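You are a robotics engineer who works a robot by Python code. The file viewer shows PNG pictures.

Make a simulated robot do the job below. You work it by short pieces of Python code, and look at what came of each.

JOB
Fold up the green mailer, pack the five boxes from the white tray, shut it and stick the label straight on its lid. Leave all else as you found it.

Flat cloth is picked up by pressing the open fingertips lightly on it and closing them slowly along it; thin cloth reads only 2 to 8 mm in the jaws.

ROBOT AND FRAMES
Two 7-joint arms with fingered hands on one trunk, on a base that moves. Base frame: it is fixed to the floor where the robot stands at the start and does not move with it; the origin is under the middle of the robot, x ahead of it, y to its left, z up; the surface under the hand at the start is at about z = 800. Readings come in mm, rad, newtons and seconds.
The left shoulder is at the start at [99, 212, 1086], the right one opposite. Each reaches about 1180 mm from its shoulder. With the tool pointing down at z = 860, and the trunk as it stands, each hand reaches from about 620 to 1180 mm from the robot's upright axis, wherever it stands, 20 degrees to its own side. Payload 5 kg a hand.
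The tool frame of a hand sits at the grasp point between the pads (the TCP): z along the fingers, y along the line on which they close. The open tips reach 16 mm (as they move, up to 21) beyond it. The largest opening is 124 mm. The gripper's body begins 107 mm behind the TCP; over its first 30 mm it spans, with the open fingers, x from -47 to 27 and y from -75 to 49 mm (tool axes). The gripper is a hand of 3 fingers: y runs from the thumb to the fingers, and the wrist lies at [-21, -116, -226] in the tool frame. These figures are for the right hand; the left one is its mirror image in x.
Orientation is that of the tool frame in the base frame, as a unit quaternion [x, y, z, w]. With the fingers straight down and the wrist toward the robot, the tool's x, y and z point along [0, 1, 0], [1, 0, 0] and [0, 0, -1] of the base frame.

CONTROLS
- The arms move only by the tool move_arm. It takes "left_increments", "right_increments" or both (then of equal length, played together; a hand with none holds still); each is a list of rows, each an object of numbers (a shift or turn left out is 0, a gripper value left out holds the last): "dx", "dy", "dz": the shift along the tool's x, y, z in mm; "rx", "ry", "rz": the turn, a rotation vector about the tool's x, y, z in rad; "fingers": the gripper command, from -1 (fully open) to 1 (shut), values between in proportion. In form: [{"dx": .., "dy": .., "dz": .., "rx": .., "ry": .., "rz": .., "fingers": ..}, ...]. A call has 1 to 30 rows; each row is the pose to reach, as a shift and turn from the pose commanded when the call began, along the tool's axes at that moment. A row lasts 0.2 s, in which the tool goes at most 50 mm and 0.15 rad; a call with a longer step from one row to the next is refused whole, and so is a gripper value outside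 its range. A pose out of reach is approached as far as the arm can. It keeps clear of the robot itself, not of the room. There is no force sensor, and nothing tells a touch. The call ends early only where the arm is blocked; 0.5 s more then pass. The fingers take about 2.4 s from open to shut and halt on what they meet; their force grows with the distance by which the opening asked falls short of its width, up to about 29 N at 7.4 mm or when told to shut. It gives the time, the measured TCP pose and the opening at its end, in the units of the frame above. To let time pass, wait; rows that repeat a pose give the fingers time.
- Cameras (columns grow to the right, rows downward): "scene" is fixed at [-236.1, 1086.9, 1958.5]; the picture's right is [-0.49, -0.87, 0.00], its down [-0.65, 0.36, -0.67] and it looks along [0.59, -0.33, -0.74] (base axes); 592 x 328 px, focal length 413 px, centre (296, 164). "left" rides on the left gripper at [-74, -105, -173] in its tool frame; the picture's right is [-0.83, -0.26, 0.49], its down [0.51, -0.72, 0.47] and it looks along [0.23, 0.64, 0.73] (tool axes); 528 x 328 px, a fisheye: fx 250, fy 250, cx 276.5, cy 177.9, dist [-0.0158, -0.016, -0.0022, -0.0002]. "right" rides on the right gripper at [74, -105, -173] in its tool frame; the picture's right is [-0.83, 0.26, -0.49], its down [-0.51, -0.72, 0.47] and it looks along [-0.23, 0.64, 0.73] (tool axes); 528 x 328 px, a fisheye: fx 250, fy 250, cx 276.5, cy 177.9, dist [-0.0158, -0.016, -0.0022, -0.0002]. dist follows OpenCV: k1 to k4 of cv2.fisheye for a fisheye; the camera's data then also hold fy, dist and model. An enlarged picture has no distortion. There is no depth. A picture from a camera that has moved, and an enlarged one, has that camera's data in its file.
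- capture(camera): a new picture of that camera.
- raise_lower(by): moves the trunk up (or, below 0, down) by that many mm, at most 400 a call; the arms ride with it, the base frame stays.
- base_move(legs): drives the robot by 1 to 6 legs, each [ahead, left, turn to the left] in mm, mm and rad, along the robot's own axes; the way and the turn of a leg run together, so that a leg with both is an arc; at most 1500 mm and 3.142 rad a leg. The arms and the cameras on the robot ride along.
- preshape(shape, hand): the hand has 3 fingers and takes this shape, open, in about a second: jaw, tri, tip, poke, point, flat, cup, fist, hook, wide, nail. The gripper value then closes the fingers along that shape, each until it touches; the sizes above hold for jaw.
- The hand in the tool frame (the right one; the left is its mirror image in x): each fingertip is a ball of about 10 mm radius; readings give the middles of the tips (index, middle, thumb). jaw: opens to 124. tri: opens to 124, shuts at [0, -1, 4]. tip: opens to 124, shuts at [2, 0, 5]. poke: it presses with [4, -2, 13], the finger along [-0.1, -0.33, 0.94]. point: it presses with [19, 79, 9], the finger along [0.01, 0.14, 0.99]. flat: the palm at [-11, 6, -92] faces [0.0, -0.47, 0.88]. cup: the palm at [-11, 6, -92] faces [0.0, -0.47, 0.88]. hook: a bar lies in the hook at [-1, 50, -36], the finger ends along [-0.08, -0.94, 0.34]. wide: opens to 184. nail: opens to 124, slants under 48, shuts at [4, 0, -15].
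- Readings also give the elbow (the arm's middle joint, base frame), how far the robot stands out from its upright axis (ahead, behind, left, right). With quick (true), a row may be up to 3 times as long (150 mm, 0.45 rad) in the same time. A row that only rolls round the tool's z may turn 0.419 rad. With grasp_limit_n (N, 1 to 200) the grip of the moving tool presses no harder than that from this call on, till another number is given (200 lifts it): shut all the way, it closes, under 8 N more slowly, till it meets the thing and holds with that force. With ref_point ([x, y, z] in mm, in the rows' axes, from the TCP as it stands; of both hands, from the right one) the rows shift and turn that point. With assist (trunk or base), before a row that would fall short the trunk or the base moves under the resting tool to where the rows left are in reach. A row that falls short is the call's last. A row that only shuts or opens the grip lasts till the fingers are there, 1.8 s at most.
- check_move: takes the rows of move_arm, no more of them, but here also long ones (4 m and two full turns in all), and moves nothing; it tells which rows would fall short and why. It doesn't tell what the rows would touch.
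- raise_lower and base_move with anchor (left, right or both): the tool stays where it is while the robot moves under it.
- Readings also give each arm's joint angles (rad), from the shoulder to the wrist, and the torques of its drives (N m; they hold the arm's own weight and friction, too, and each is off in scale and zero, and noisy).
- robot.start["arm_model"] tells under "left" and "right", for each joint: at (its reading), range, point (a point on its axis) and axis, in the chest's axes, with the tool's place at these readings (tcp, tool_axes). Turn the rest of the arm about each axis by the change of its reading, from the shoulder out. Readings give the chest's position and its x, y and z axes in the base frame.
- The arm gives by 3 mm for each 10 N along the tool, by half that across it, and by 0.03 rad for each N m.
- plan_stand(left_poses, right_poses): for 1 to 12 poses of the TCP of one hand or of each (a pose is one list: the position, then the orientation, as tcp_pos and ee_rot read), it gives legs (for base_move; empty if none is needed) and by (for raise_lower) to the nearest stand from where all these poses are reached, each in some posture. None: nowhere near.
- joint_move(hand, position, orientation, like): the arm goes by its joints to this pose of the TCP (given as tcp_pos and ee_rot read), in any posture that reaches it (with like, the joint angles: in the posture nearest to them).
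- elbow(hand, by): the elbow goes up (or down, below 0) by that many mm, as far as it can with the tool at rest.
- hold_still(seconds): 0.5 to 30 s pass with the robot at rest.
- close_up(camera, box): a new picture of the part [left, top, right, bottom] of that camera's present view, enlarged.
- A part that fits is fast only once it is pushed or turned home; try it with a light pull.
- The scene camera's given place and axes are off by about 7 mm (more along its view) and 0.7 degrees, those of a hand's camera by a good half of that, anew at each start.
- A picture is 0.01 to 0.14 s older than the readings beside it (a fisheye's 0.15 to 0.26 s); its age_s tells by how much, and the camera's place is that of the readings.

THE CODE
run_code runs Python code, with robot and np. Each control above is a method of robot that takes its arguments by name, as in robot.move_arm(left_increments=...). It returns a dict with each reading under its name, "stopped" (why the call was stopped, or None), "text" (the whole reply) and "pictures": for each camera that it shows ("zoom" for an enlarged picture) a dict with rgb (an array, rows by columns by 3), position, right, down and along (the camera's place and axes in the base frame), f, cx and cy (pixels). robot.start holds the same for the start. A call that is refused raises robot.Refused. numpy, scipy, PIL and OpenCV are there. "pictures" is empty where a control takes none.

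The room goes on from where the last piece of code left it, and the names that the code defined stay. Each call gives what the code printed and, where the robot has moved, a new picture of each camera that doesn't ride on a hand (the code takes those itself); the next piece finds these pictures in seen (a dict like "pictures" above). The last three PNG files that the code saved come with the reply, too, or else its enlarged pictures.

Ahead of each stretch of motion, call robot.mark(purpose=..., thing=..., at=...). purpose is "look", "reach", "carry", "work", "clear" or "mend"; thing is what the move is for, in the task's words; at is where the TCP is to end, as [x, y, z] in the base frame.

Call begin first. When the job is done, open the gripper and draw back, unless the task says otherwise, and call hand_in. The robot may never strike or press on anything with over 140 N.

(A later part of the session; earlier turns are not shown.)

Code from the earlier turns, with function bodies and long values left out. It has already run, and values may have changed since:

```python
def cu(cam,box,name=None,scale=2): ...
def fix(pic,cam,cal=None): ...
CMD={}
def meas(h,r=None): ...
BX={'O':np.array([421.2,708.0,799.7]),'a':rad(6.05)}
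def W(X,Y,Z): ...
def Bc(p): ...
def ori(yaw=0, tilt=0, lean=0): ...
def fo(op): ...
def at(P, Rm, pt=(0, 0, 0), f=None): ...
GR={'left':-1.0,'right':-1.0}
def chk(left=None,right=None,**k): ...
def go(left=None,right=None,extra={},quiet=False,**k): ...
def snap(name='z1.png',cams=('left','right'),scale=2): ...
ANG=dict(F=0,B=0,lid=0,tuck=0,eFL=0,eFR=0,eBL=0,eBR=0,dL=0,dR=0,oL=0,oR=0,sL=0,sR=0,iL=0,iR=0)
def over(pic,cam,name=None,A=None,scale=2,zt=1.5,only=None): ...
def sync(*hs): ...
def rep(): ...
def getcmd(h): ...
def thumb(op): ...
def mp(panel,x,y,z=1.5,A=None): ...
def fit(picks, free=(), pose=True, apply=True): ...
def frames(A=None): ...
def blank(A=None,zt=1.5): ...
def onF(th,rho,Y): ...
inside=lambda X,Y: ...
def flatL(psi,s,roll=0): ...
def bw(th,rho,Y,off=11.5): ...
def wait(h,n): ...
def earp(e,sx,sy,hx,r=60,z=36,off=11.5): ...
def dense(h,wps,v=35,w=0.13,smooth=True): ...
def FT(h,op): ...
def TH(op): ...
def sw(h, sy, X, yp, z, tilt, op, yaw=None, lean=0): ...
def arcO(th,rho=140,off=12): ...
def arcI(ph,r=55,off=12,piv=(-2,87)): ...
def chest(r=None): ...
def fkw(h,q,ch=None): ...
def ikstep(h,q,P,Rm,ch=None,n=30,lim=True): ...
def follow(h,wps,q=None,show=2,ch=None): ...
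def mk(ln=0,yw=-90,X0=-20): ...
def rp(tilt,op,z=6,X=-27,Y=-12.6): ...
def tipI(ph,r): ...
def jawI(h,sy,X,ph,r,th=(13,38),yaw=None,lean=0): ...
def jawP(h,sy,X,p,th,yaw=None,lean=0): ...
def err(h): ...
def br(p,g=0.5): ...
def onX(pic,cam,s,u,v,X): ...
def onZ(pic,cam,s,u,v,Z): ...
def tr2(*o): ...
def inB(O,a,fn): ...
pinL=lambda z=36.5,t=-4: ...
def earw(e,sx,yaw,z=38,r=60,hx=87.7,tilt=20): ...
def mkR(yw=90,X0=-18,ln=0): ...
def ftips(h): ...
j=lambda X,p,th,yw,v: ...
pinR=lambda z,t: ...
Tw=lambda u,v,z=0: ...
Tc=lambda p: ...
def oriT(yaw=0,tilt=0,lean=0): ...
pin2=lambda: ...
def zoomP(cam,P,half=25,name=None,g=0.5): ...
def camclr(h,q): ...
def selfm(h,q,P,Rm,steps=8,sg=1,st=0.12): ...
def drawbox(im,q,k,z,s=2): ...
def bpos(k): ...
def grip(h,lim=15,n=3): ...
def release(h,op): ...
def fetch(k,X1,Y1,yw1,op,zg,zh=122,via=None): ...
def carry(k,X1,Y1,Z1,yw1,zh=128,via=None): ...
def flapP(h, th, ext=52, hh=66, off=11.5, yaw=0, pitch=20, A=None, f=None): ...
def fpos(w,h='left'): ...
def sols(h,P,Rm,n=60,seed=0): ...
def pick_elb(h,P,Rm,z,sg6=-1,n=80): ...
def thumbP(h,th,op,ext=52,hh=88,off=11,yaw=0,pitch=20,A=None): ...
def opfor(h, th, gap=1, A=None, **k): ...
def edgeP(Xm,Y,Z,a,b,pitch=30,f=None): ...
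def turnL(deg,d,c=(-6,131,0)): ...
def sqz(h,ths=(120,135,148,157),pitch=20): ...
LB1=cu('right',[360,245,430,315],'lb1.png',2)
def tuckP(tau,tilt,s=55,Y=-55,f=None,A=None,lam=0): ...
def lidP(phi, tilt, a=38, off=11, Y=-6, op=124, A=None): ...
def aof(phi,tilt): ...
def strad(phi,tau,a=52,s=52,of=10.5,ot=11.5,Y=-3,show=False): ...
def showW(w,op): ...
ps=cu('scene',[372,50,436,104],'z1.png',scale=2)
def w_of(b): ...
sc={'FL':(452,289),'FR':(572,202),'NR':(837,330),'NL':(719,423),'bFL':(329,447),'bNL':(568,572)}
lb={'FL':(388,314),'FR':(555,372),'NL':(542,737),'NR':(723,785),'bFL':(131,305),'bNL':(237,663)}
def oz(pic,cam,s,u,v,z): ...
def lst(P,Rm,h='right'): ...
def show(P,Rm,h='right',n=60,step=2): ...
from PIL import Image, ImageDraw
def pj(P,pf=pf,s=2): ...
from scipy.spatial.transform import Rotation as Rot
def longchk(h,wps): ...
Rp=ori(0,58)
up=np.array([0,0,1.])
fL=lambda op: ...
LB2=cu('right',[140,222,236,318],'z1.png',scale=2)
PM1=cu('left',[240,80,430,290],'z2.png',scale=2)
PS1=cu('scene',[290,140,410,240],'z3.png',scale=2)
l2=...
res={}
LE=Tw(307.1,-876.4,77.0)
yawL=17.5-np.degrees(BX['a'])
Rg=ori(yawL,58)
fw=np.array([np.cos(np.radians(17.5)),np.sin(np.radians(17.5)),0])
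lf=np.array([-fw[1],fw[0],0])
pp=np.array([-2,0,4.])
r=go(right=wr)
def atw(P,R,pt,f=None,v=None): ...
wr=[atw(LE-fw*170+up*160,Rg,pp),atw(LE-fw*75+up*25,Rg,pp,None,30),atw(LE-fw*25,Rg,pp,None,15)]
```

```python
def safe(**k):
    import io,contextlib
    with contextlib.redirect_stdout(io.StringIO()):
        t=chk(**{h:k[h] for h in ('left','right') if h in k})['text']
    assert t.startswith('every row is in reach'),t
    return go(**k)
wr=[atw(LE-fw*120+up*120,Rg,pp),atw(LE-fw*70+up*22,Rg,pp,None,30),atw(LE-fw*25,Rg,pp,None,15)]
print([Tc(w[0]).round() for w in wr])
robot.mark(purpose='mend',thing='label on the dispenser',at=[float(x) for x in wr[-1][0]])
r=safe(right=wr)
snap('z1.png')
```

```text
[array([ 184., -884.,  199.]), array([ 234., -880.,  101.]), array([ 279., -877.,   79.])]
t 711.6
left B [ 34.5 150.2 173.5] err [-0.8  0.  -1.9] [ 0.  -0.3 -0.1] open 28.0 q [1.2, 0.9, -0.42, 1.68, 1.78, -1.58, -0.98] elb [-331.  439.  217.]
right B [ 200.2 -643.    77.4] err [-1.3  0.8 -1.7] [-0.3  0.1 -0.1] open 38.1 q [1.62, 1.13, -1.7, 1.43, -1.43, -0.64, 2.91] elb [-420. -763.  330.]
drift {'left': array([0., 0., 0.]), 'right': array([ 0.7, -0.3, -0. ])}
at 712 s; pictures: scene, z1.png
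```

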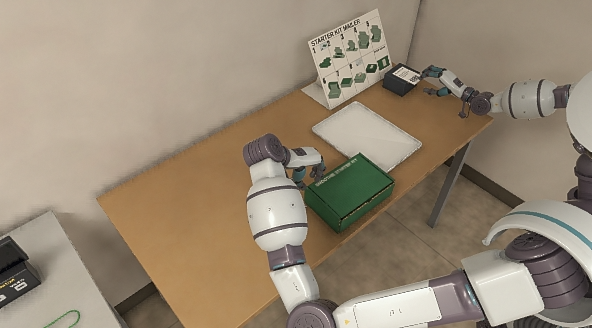

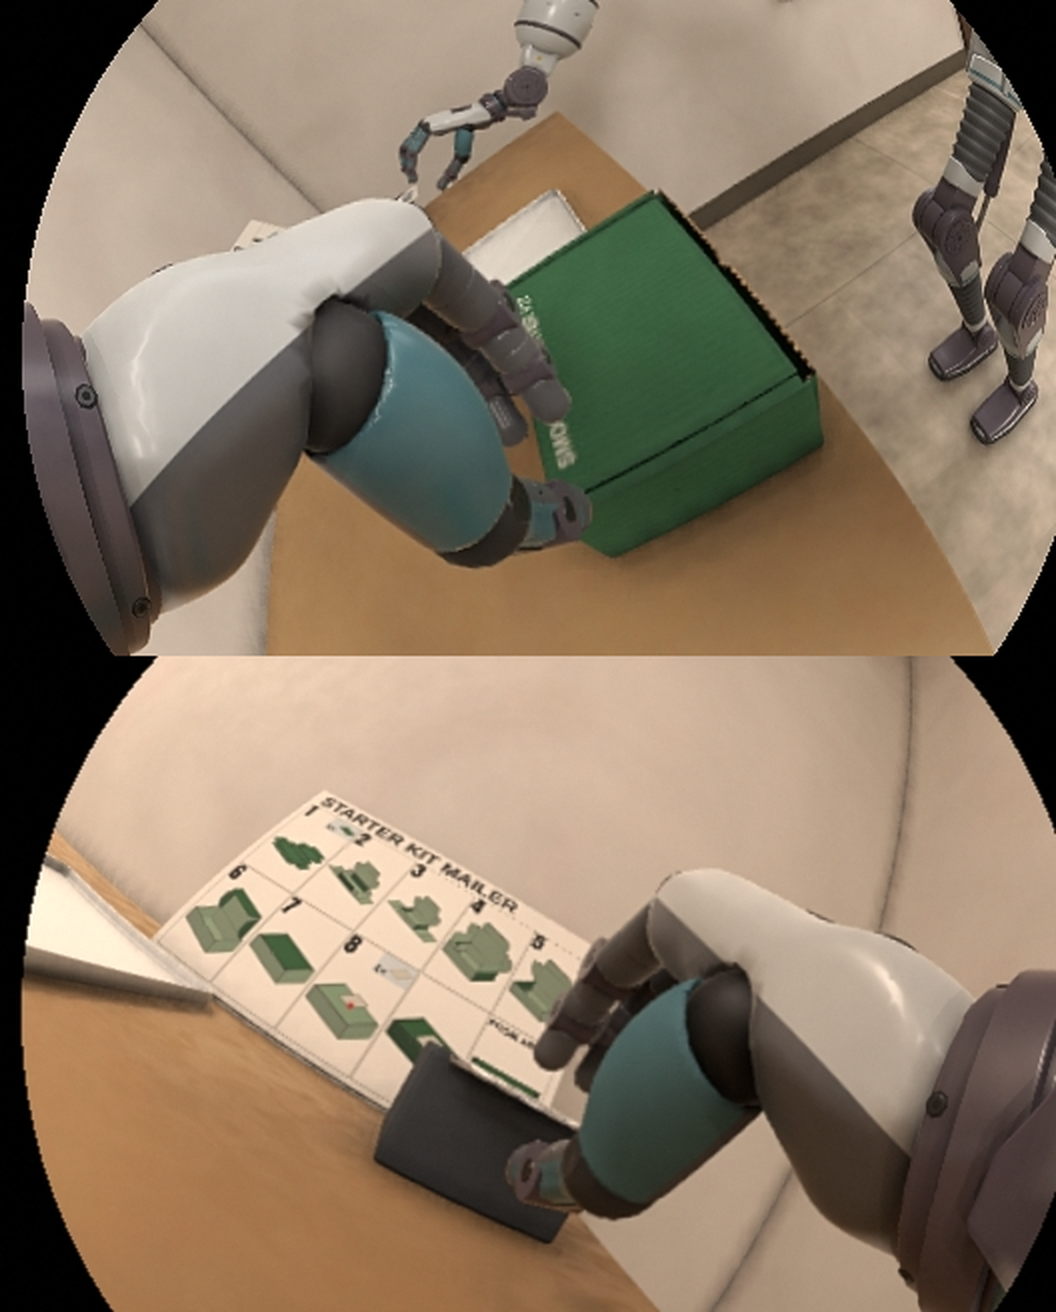

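```python
LB3=cu('right',[200,175,310,285],None,scale=2)
def ovl(pic,cam,name,segs,pts=(),s=2):
    pf=fix(pic,cam); im=Image.fromarray(pic['rgb']).resize((pic['rgb'].shape[1]*s,pic['rgb'].shape[0]*s),Image.LANCZOS); d=ImageDraw.Draw(im)
    for poly in segs: d.line([pj(P,pf,s) for P in poly],fill='red',width=1)
    for P in pts:
        x,y=pj(P,pf,s); z=(np.array(P)-pf['position'])@np.array(pf['along']); rr=10*pf['f']/z*s
        d.ellipse([x-rr,y-rr,x+rr,y+rr],outline='cyan')
    im.save(name)
def rect(c,f,l,L=114.3,Wd=76.2): return [c+l*Wd/2,c+l*Wd/2+f*L,c-l*Wd/2+f*L,c-l*Wd/2,c+l*Wd/2]
tp=[W(*t) for t in ftips('right')]
ovl(LB3,'right','z1.png',[rect(LE,fw,lf)],tp)
LL=cu('left',[185,60,245,120],None); ovl(LL,'left','z2.png',[rect(LE,fw,lf)],tp)
SS=cu('scene',[385,55,465,115],None); ovl(SS,'scene','z3.png',[rect(LE,fw,lf)],tp)
print([Tc(t).round(1) for t in tp])
```

```text
[array([ 298.1, -866.9,  101. ]), array([ 299.9, -889.9,  101. ]), array([ 266.8, -878. ,   51. ])]
at 712 s; pictures: scene, z1.png, z2.png, z3.png
```

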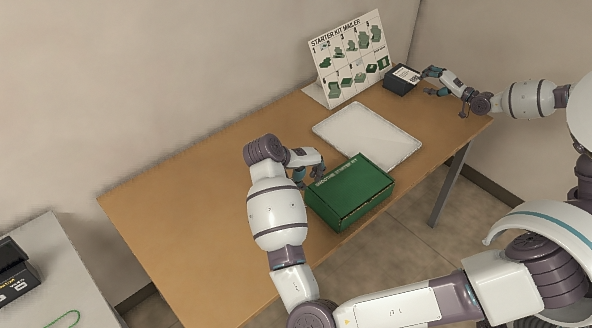

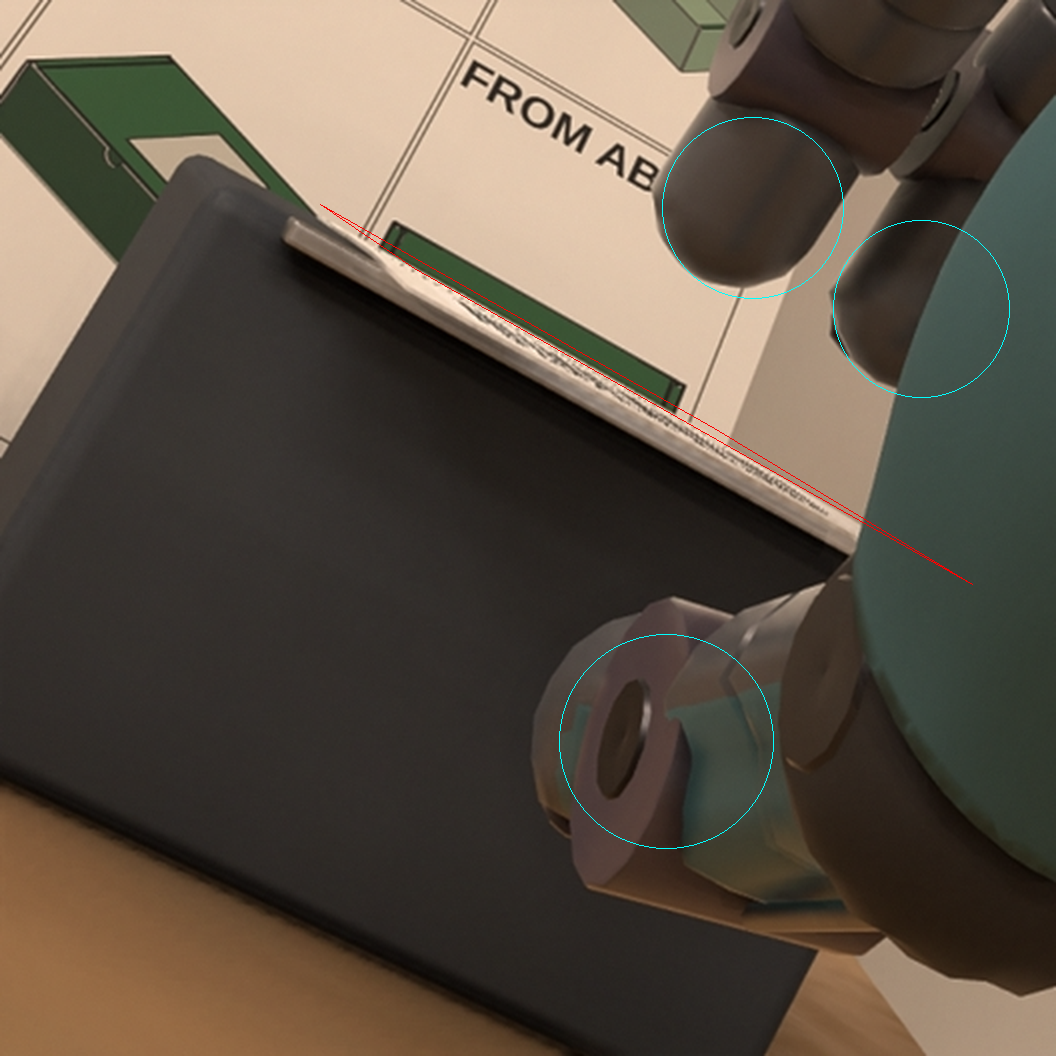

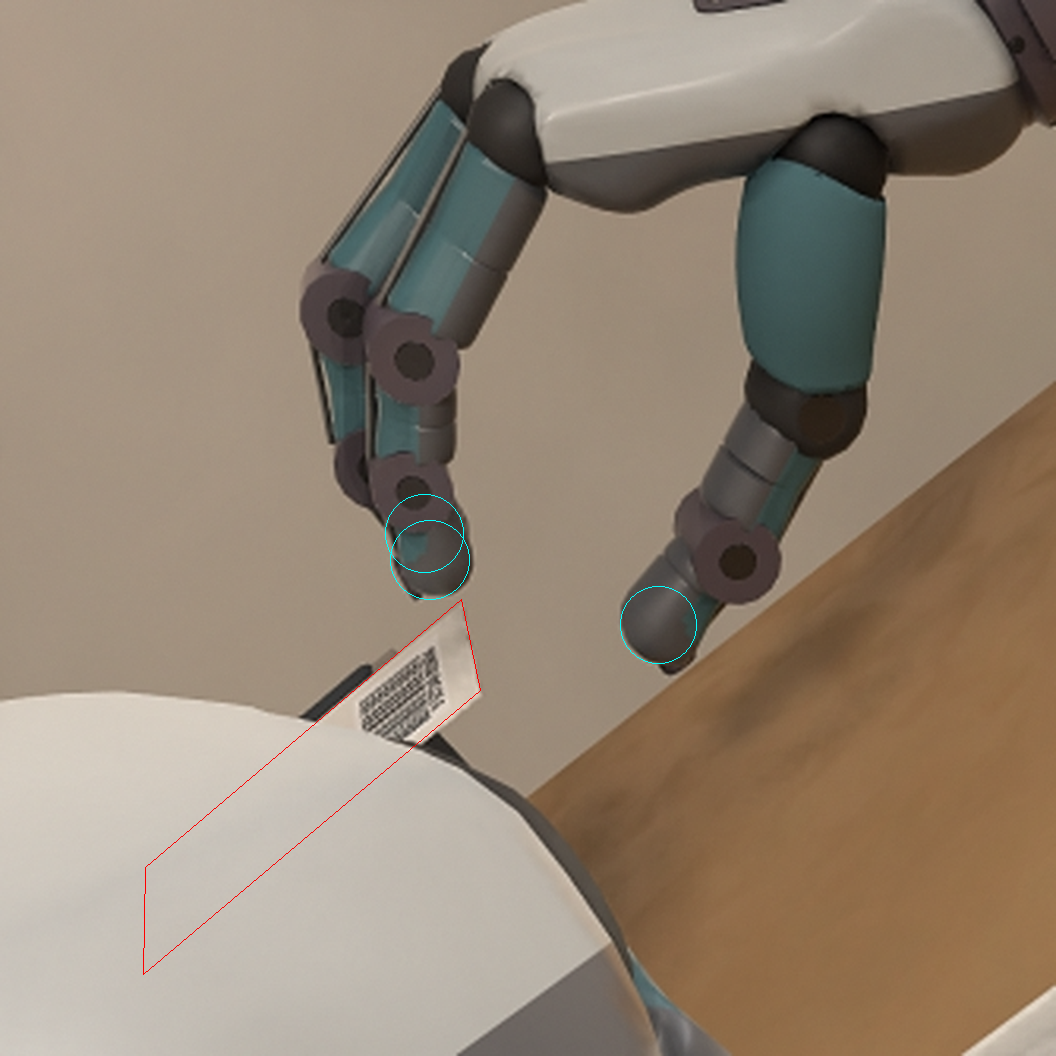

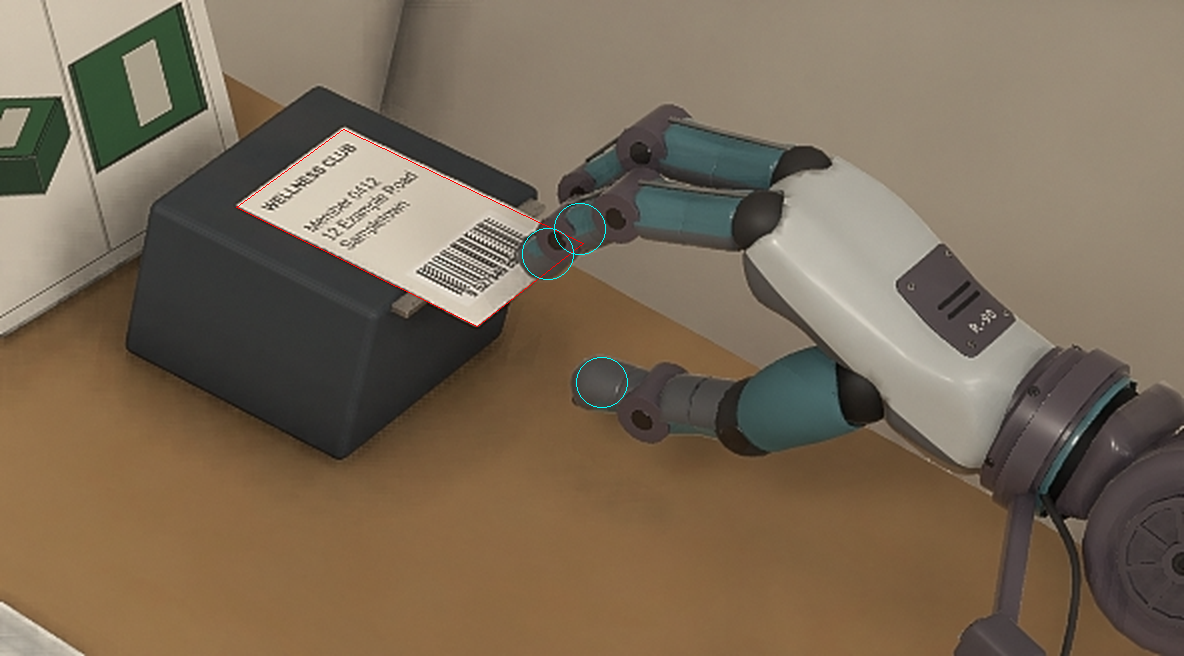

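```python
wr=[atw(LE+fw*5,Rg,pp,fo(30),15),atw(LE+fw*20,Rg,pp,fo(20),7)]
robot.mark(purpose='reach',thing='label on the dispenser',at=[float(x) for x in wr[-1][0]])
r=safe(right=wr)
print([Tc(W(*t)).round(1) for t in ftips('right')])
r=grip('right',lim=10)
print([Tc(W(*t)).round(1) for t in ftips('right')])
tp=[W(*t) for t in ftips('right')]
LB3=cu('right',[215,175,325,285],None,scale=2);ovl(LB3,'right','z1.png',[rect(LE,fw,lf)],tp)
LL=cu('left',[180,65,240,125],None); ovl(LL,'left','z2.png',[rect(LE,fw,lf)],tp)
SS=cu('scene',[380,55,460,115],None); ovl(SS,'scene','z3.png',[rect(LE,fw,lf)],tp)
```

```text
t 713.1
left B [ 34.3 150.2 173.7] err [-1.  -0.  -1.7] [ 0.  -0.3 -0.1] open 28.0 q [1.19, 0.9, -0.42, 1.67, 1.78, -1.58, -0.99] elb [-331.  439.  217.]
right B [ 245.  -638.4   78.1] err [-0.7 -0.7 -0.2] [-0.2  0.1 -0.1] open 22.1 q [1.65, 1.04, -1.7, 1.31, -1.45, -0.61, 2.96] elb [-384. -744.  323.]
drift {'left': array([0., 0., 0.]), 'right': array([ 0.2,  0.3, -0.8])}
[array([ 338.1, -862.9,   94. ]), array([ 339.7, -886.9,   93. ]), array([ 315.9, -874.1,   60. ])]
[array([ 331.6, -864.5,   85. ]), array([ 333.1, -888.4,   85. ]), array([ 320.3, -873.1,   70. ])]
at 715 s; pictures: scene, z1.png, z2.png, z3.png
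```

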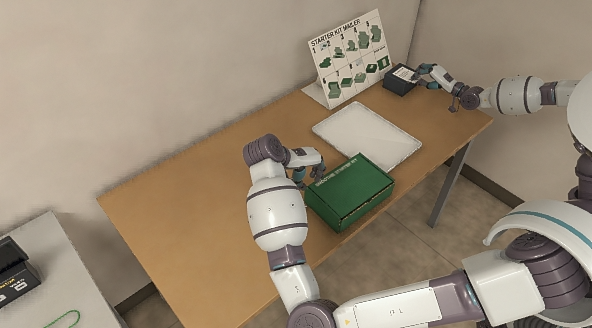

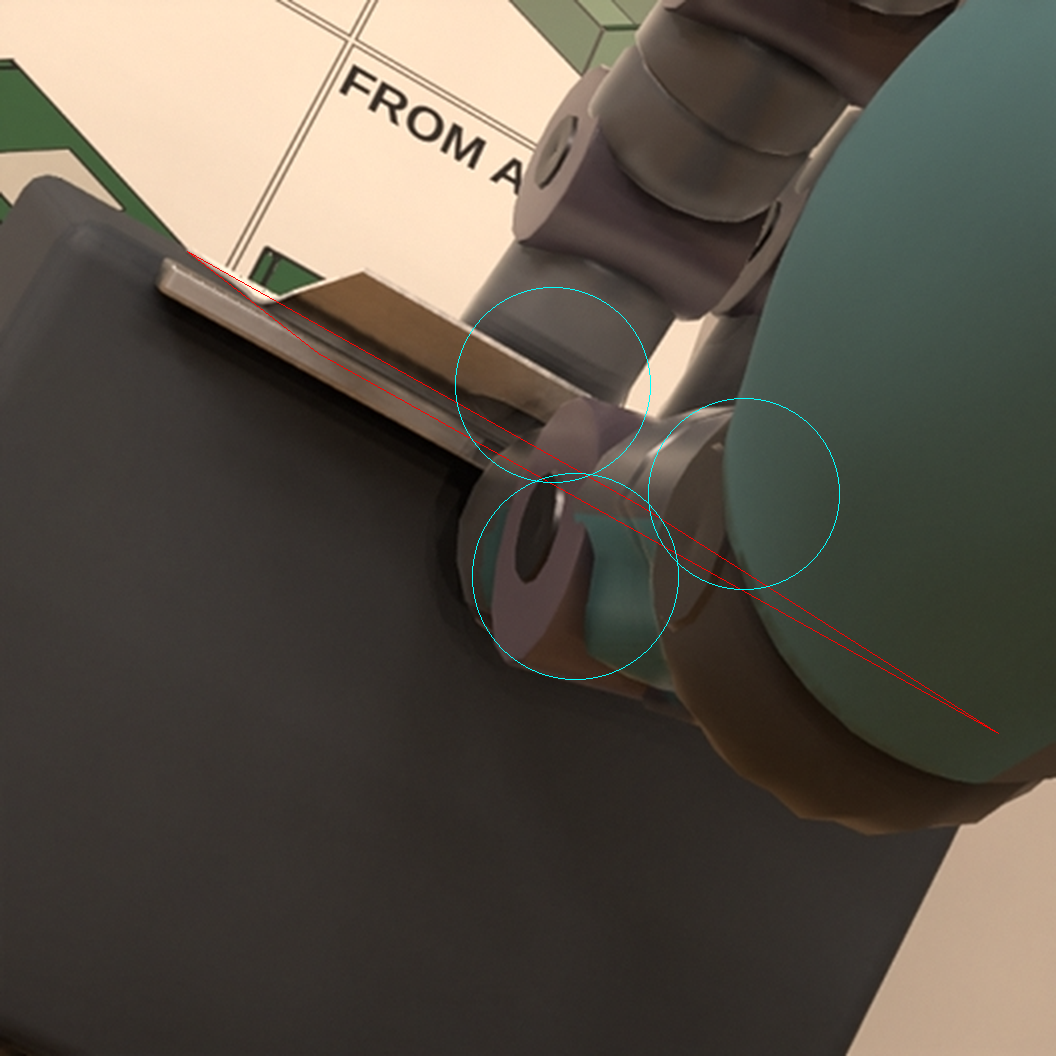

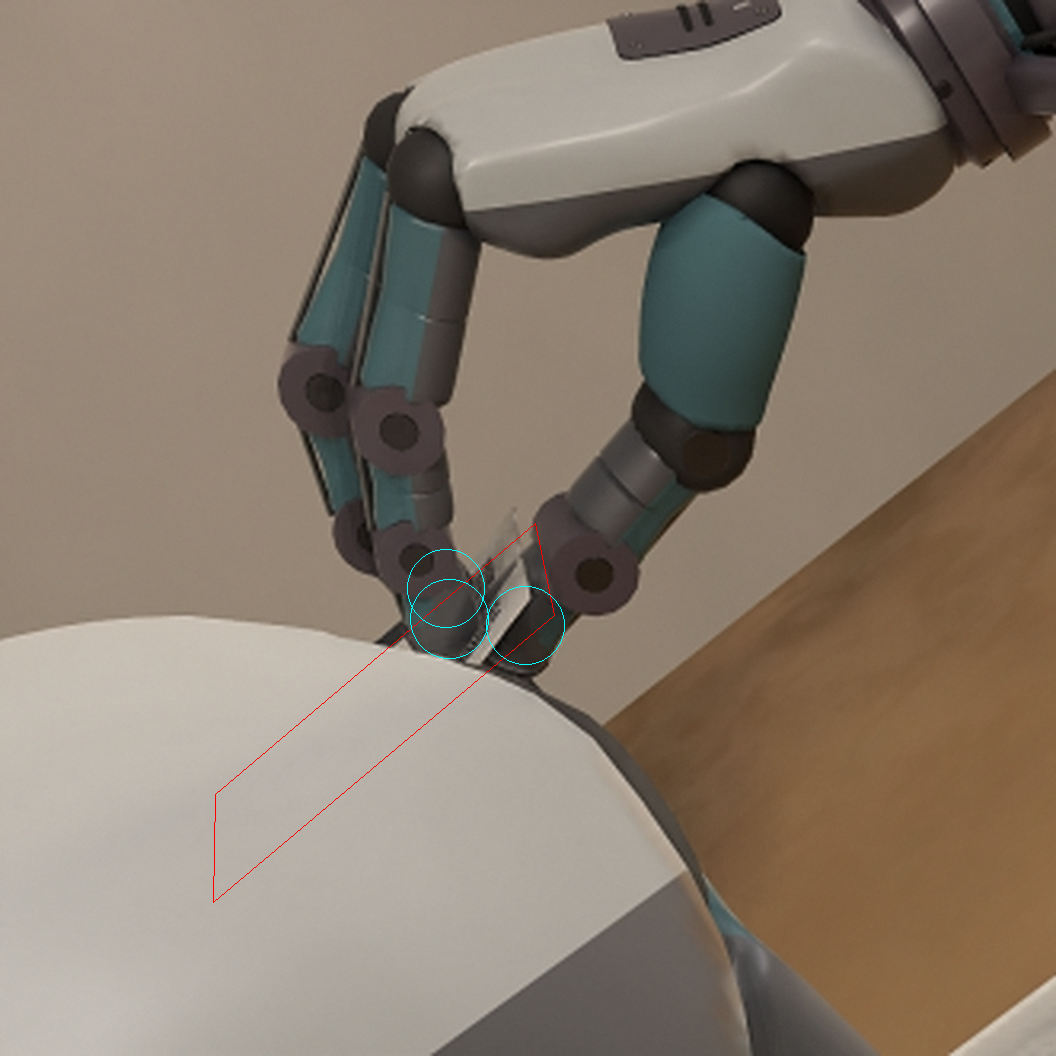

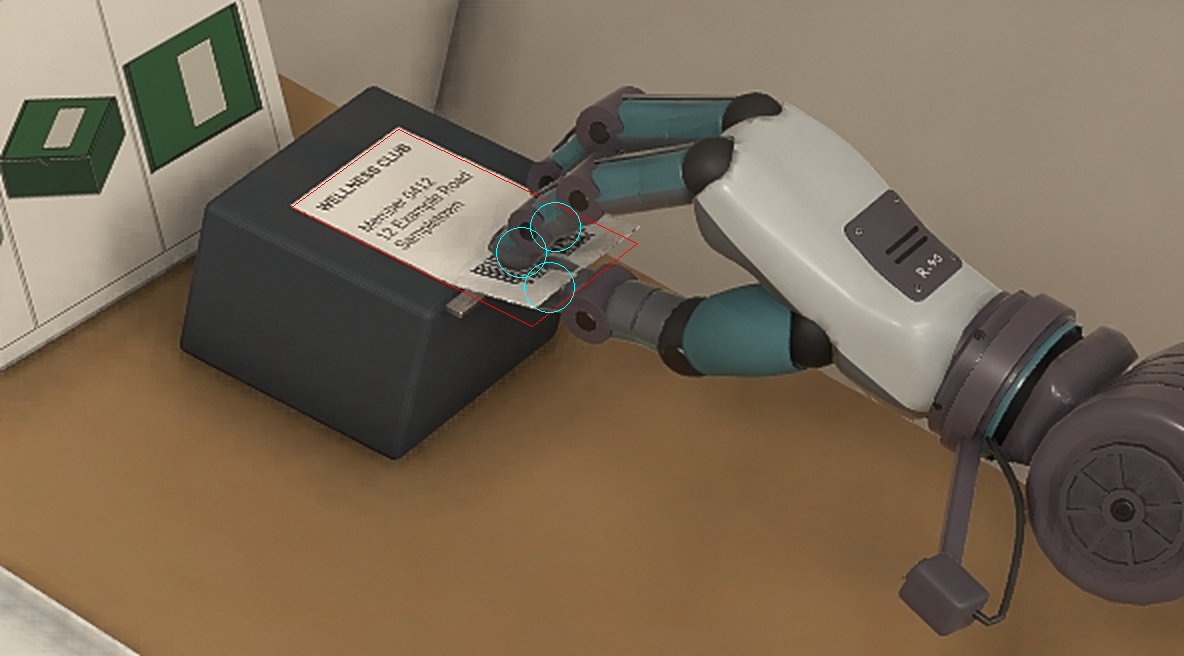

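```python
print(r['right_opening'],r['right_fingertips'])
wr=[atw(LE+fw*22+up*14,Rg,pp,None,4),atw(LE+fw*24+up*35,Rg,pp,None,6)]
robot.mark(purpose='work',thing='label',at=[float(x) for x in wr[-1][0]])
r=safe(right=wr)
print(r['right_opening'],r['right_fingertips'])
tp=[W(*t) for t in ftips('right')]
LB3=cu('right',[190,160,340,310],None,scale=2);ovl(LB3,'right','z1.png',[rect(LE,fw,lf)],[])
LL=cu('left',[175,60,235,120],None); ovl(LL,'left','z2.png',[rect(LE,fw,lf)],[])
SS=cu('scene',[380,50,460,110],None); ovl(SS,'scene','z3.png',[rect(LE,fw,lf)],[])
```

```text
Traceback (most recent call last):
  File "code261", line 1, in <module>
    print(r['right_opening'],r['right_fingertips'])
          ~^^^^^^^^^^^^^^^^^
TypeError: 'float' object is not subscriptable
at 715 s; pictures: none, as the robot has not moved
```

```python
print(r)
wr=[atw(LE+fw*22+up*14,Rg,pp,None,4),atw(LE+fw*24+up*35,Rg,pp,None,6)]
print(GR)
robot.mark(purpose='work',thing='label',at=[float(x) for x in wr[-1][0]])
r=safe(right=wr)
print(r['right_opening'],r['right_fingertips'])
tp=[W(*t) for t in ftips('right')]
LB3=cu('right',[190,160,340,310],None,scale=2);ovl(LB3,'right','z1.png',[rect(LE,fw,lf)],[])
LL=cu('left',[175,60,235,120],None); ovl(LL,'left','z2.png',[rect(LE,fw,lf)],[])
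SS=cu('scene',[380,50,460,110],None); ovl(SS,'scene','z3.png',[rect(LE,fw,lf)],[])
```

```text
3.7
{'left': 0.6739130434782609, 'right': 1}
t 717.1
left B [ 34.1 150.4 173.1] err [-1.2  0.2 -2.3] [ 0.  -0.3 -0.1] open 28.0 q [1.19, 0.9, -0.42, 1.67, 1.78, -1.58, -0.99] elb [-332.  439.  220.]
right B [ 249.8 -637.2  113.8] err [ 0.8  0.6 -0.9] [-0.2 -0.  -0. ] open 1.7 q [1.7, 1.07, -1.7, 1.35, -1.41, -0.57, 2.92] elb [-385. -751.  336.]
drift {'left': array([0., 0., 0.]), 'right': array([-0.5, -0.2,  0.6])}
1.7 [[7.9, 8.0, 4.9], [-14.6, 8.4, 4.5], [0.2, -8.5, 3.4]]
at 717 s; pictures: scene, z1.png, z2.png, z3.png
```

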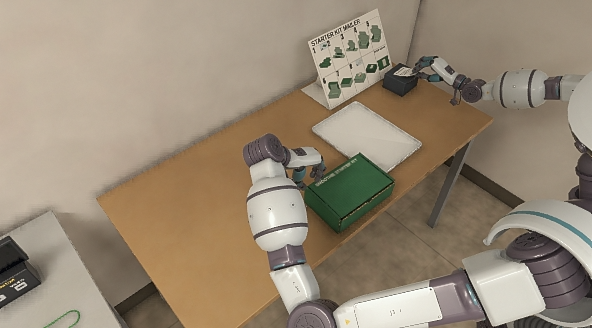

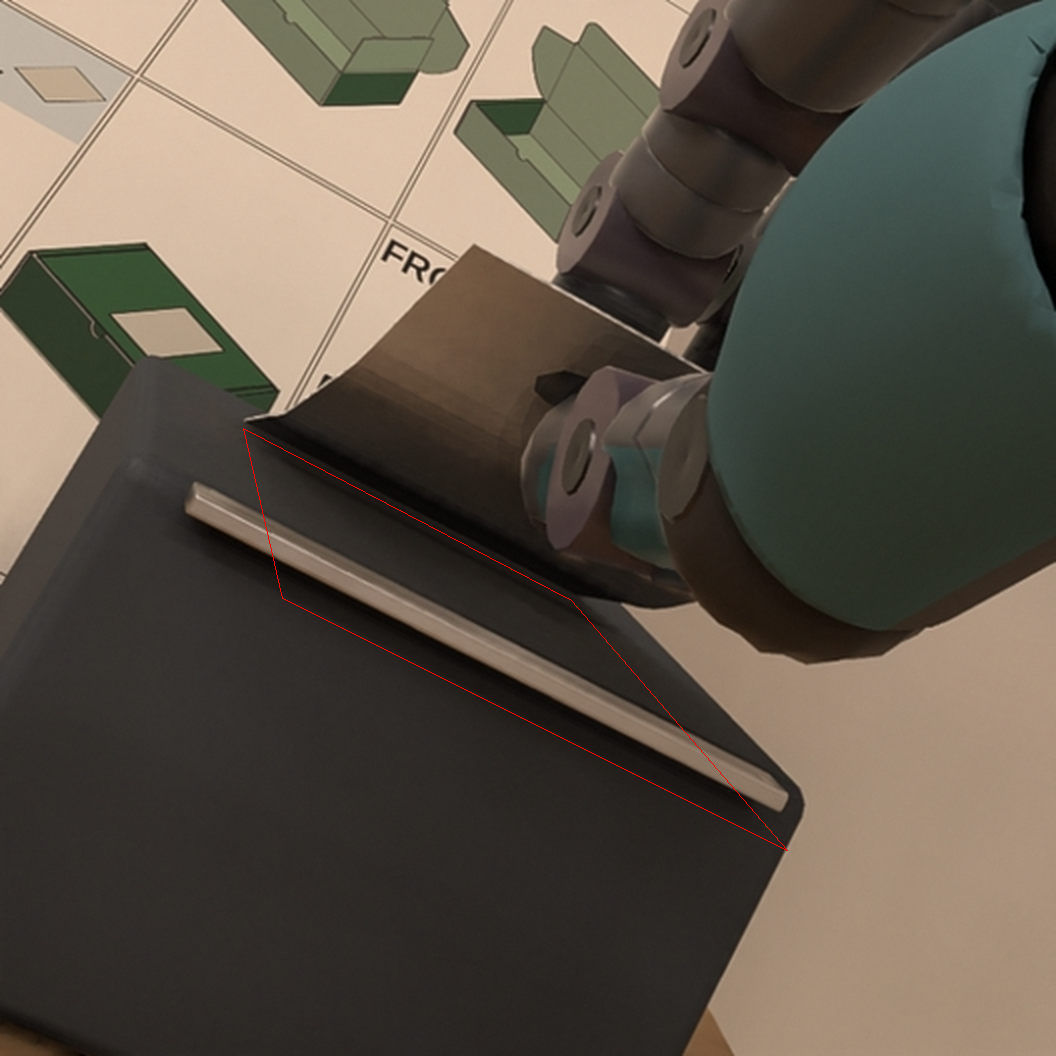

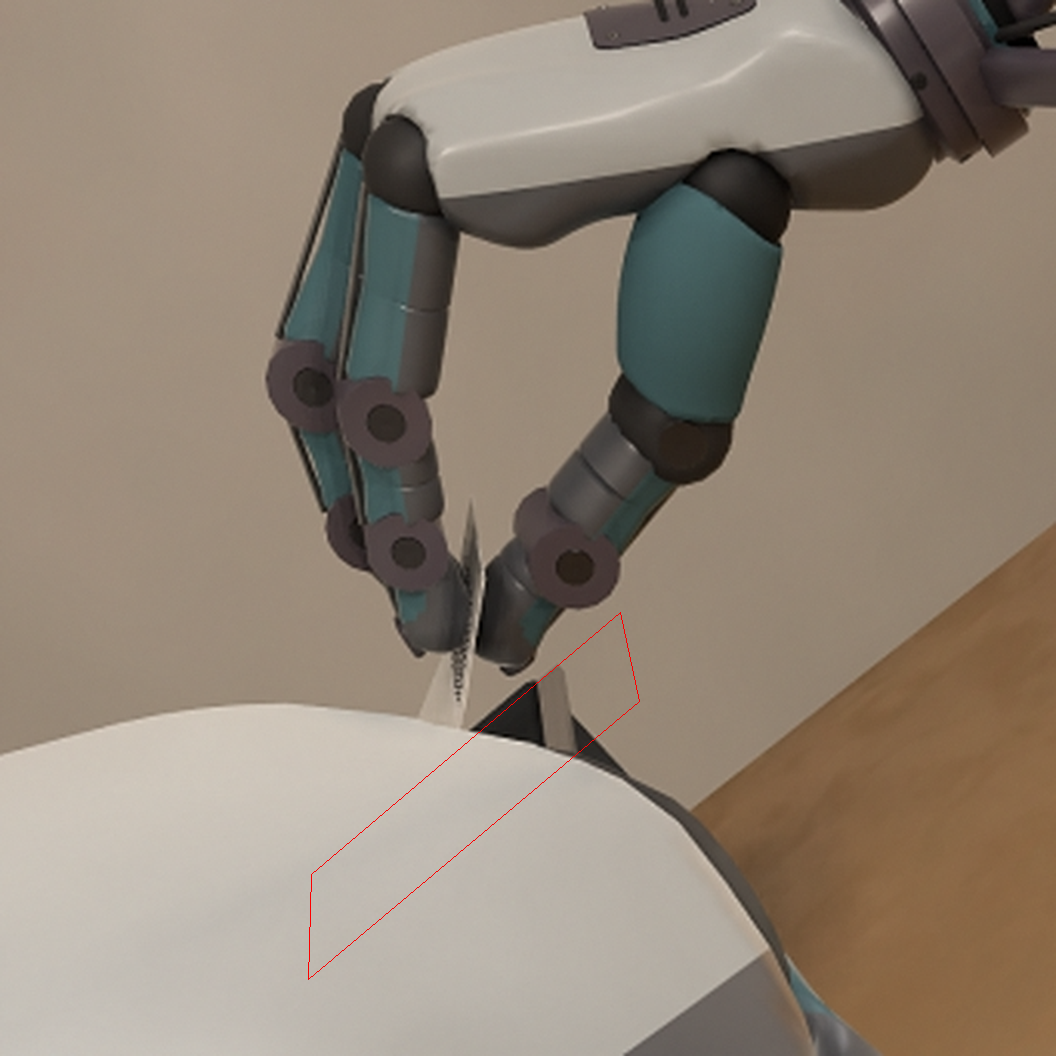

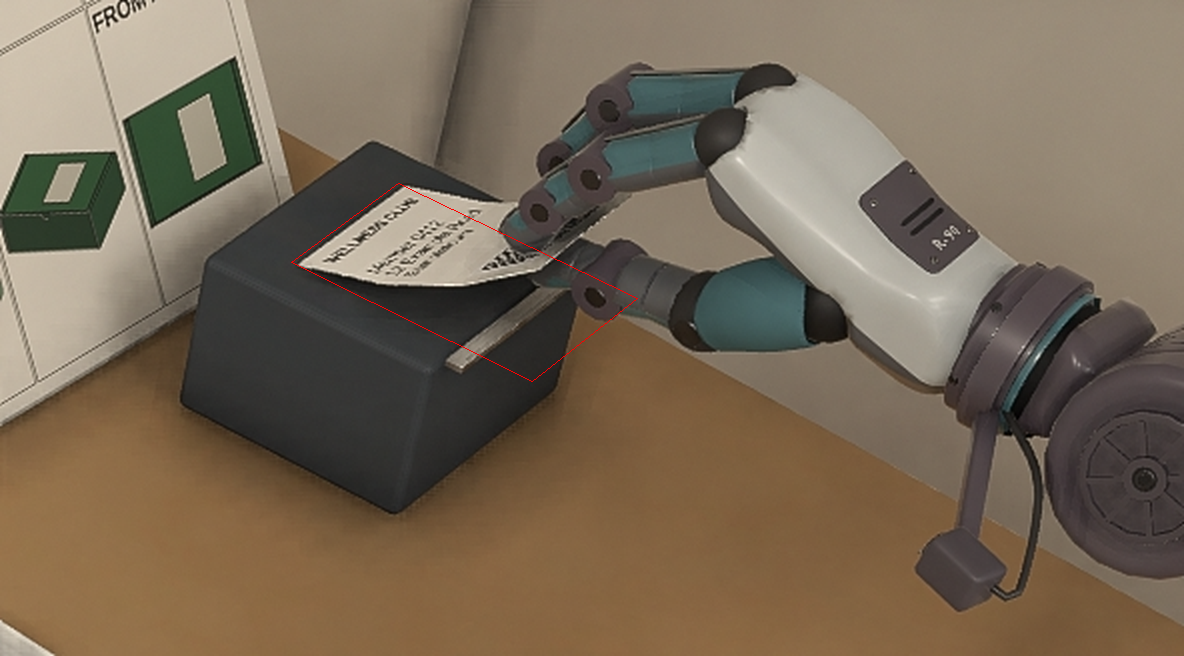

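```python
wr=[atw(LE+fw*32+up*62,Rg,pp,None,8),atw(LE+fw*28+up*90,Rg,pp,None,10),atw(LE-fw*0+up*125,Rg,pp,None,18)]
robot.mark(purpose='carry',thing='label',at=[float(x) for x in wr[-1][0]])
r=safe(right=wr)
print(r['right_opening'],r['right_fingertips'])
LB4=cu('right',[190,160,340,310],'z1.png',scale=2)
LL4=cu('left',[165,30,245,110],'z2.png')
SS4=cu('scene',[380,30,470,100],'z3.png')
```

```text
t 719.5
left B [ 34.7 150.3 173.2] err [-0.6  0.1 -2.2] [ 0.  -0.3 -0.1] open 28.0 q [1.2, 0.9, -0.42, 1.68, 1.78, -1.58, -0.98] elb [-330.  439.  218.]
right B [ 228.1 -640.1  204.7] err [3.  0.4 0.3] [-0.1  0.  -0. ] open 1.7 q [1.8, 1.19, -1.66, 1.53, -1.25, -0.45, 2.76] elb [-431. -778.  373.]
drift {'left': array([0., 0., 0.]), 'right': array([-0.5, -0. ,  0.2])}
1.7 [[7.9, 8.0, 4.9], [-14.6, 8.4, 4.5], [0.2, -8.5, 3.4]]
at 720 s; pictures: scene, z1.png, z2.png, z3.png
```

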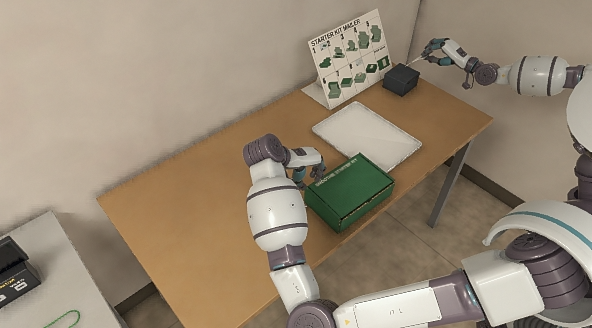

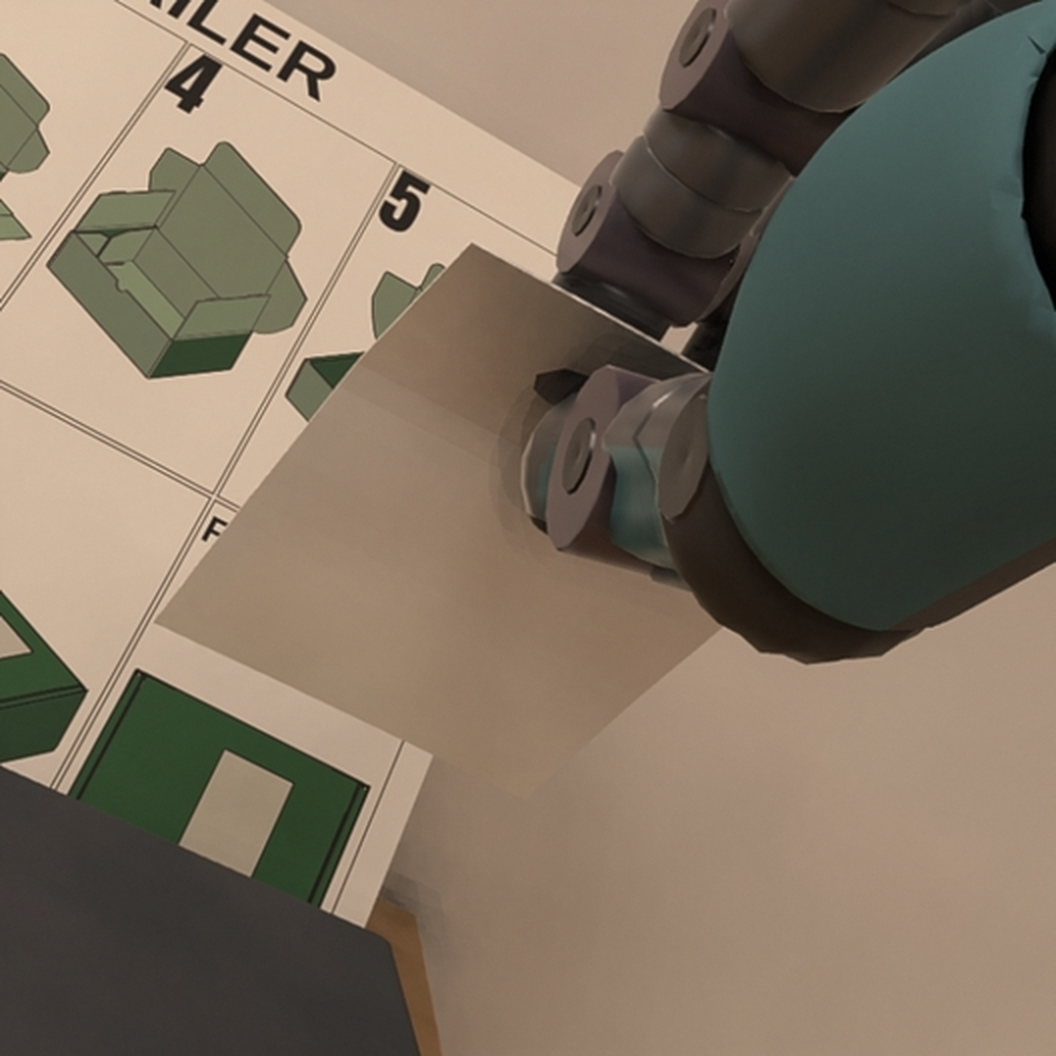

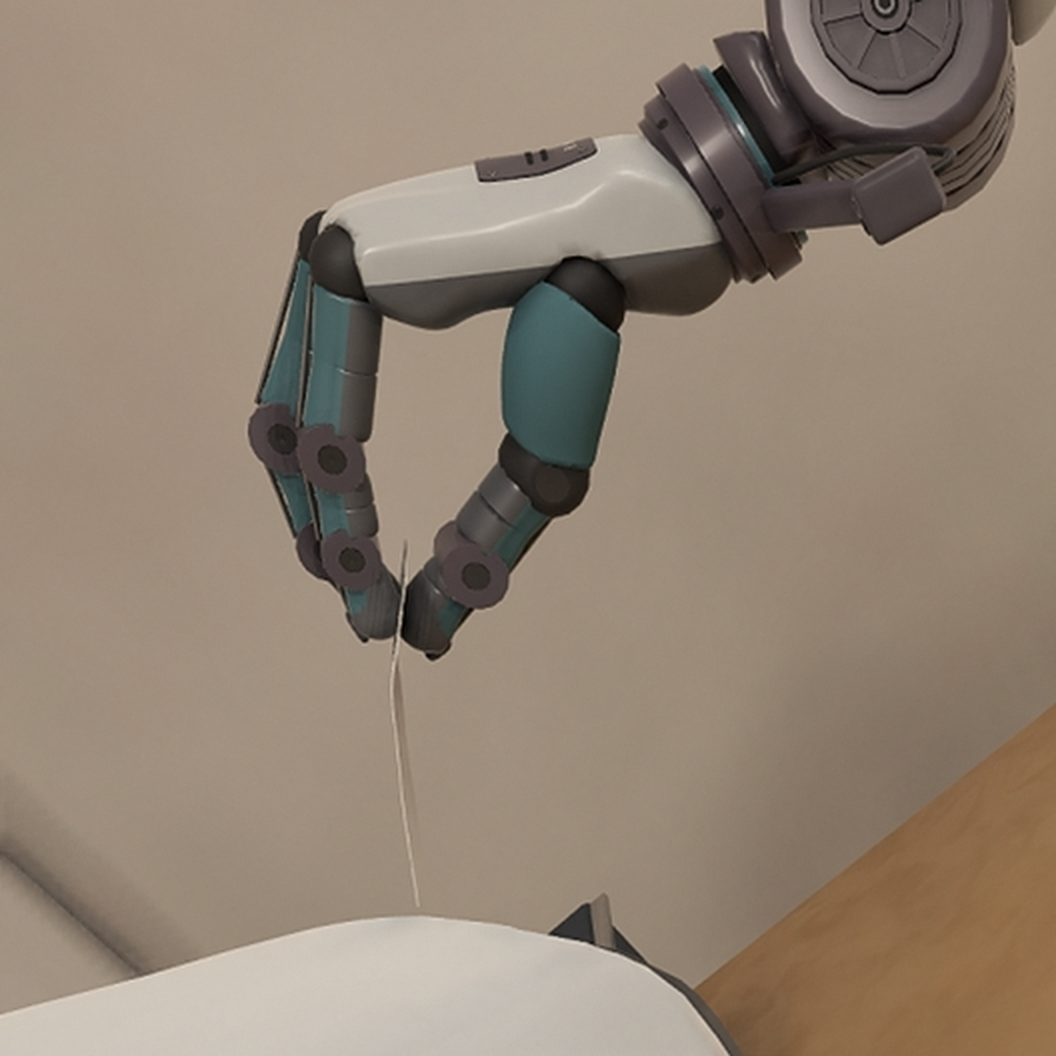

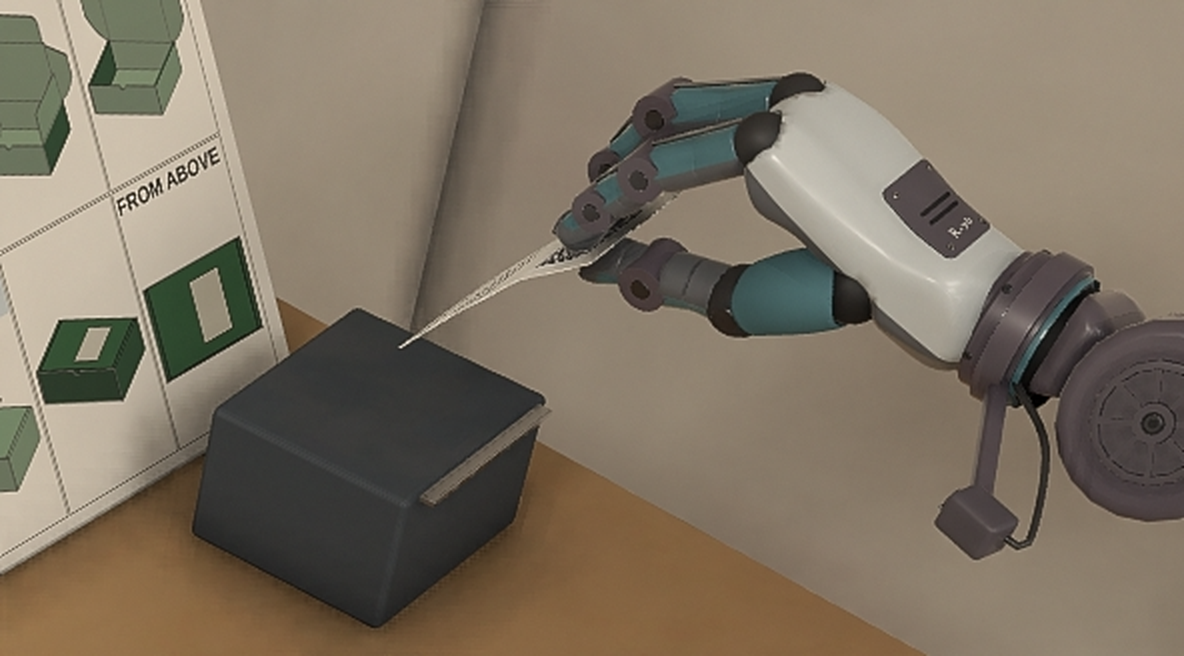

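```python
Pm,Rm_=meas('right')[:2] if isinstance(meas('right'),tuple) else (None,None)
Pm=np.array(r['right_tcp_pos']); Rm_=Rot.from_quat(r['right_ee_rot']).as_matrix()
def tool(Pw): return Rm_.T@(Pw-Pm)
for nm,o in [('FL r+l',tr2((LB4,'right',2,156,621),(LL4,'left',2,417,906))),('FL r+s',tr2((LB4,'right',2,156,621),(SS4,'scene',2,400,347))),
             ('NL r+l',tr2((LB4,'right',2,473,244),(LL4,'left',2,401,605))),('NL r+s',tr2((LB4,'right',2,473,244),(SS4,'scene',2,628,243))),
             ('FR r+l',tr2((LB4,'right',2,525,798),(LL4,'left',2,412,800))),('FR r+s',tr2((LB4,'right',2,525,798),(SS4,'scene',2,490,290)))]:
    print(nm,tool(W(*o[0])).round(1),o[1].round(1),(W(*o[0])-Pm).round(1))
from PIL import ImageOps
a=LB4['rgb'][300:450,180:400].astype(float); a=(a-a.mean((0,1)))*6+128
Image.fromarray(np.clip(a,0,255).astype('uint8')).resize((880,600),Image.LANCZOS).save('z1.png')
A=dict(ANG)
over(PM1,'left','z2.png',A=A,scale=2,only=['F','lid','oL','oR'])
over(PS1,'scene','z3.png',A=A,scale=2,only=['F','lid','oL','oR'])
```

```text
FL r+l [ 34.9 -24.4  93.8] [0.5 0.5] [ 53.1  53.1 -70.5]
FL r+s [ 34.8 -23.8  93. ] [0.5 0.5] [ 52.9  52.8 -69.6]
NL r+l [34.   3.7 -8.7] [3.8 3.8] [-15.4  30.9   7.6]
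NL r+s [ 32.2   2.1 -28.5] [7.6 7.6] [-31.6  23.8  16.8]
FR r+l [-36.4 -23.3  78.5] [5. 5.] [ 62.7 -18.7 -61.3]
FR r+s [-39.2 -26.   92.4] [2.2 2.2] [ 73.4 -18.2 -70.9]
at 720 s; pictures: z1.png, z2.png, z3.png
```

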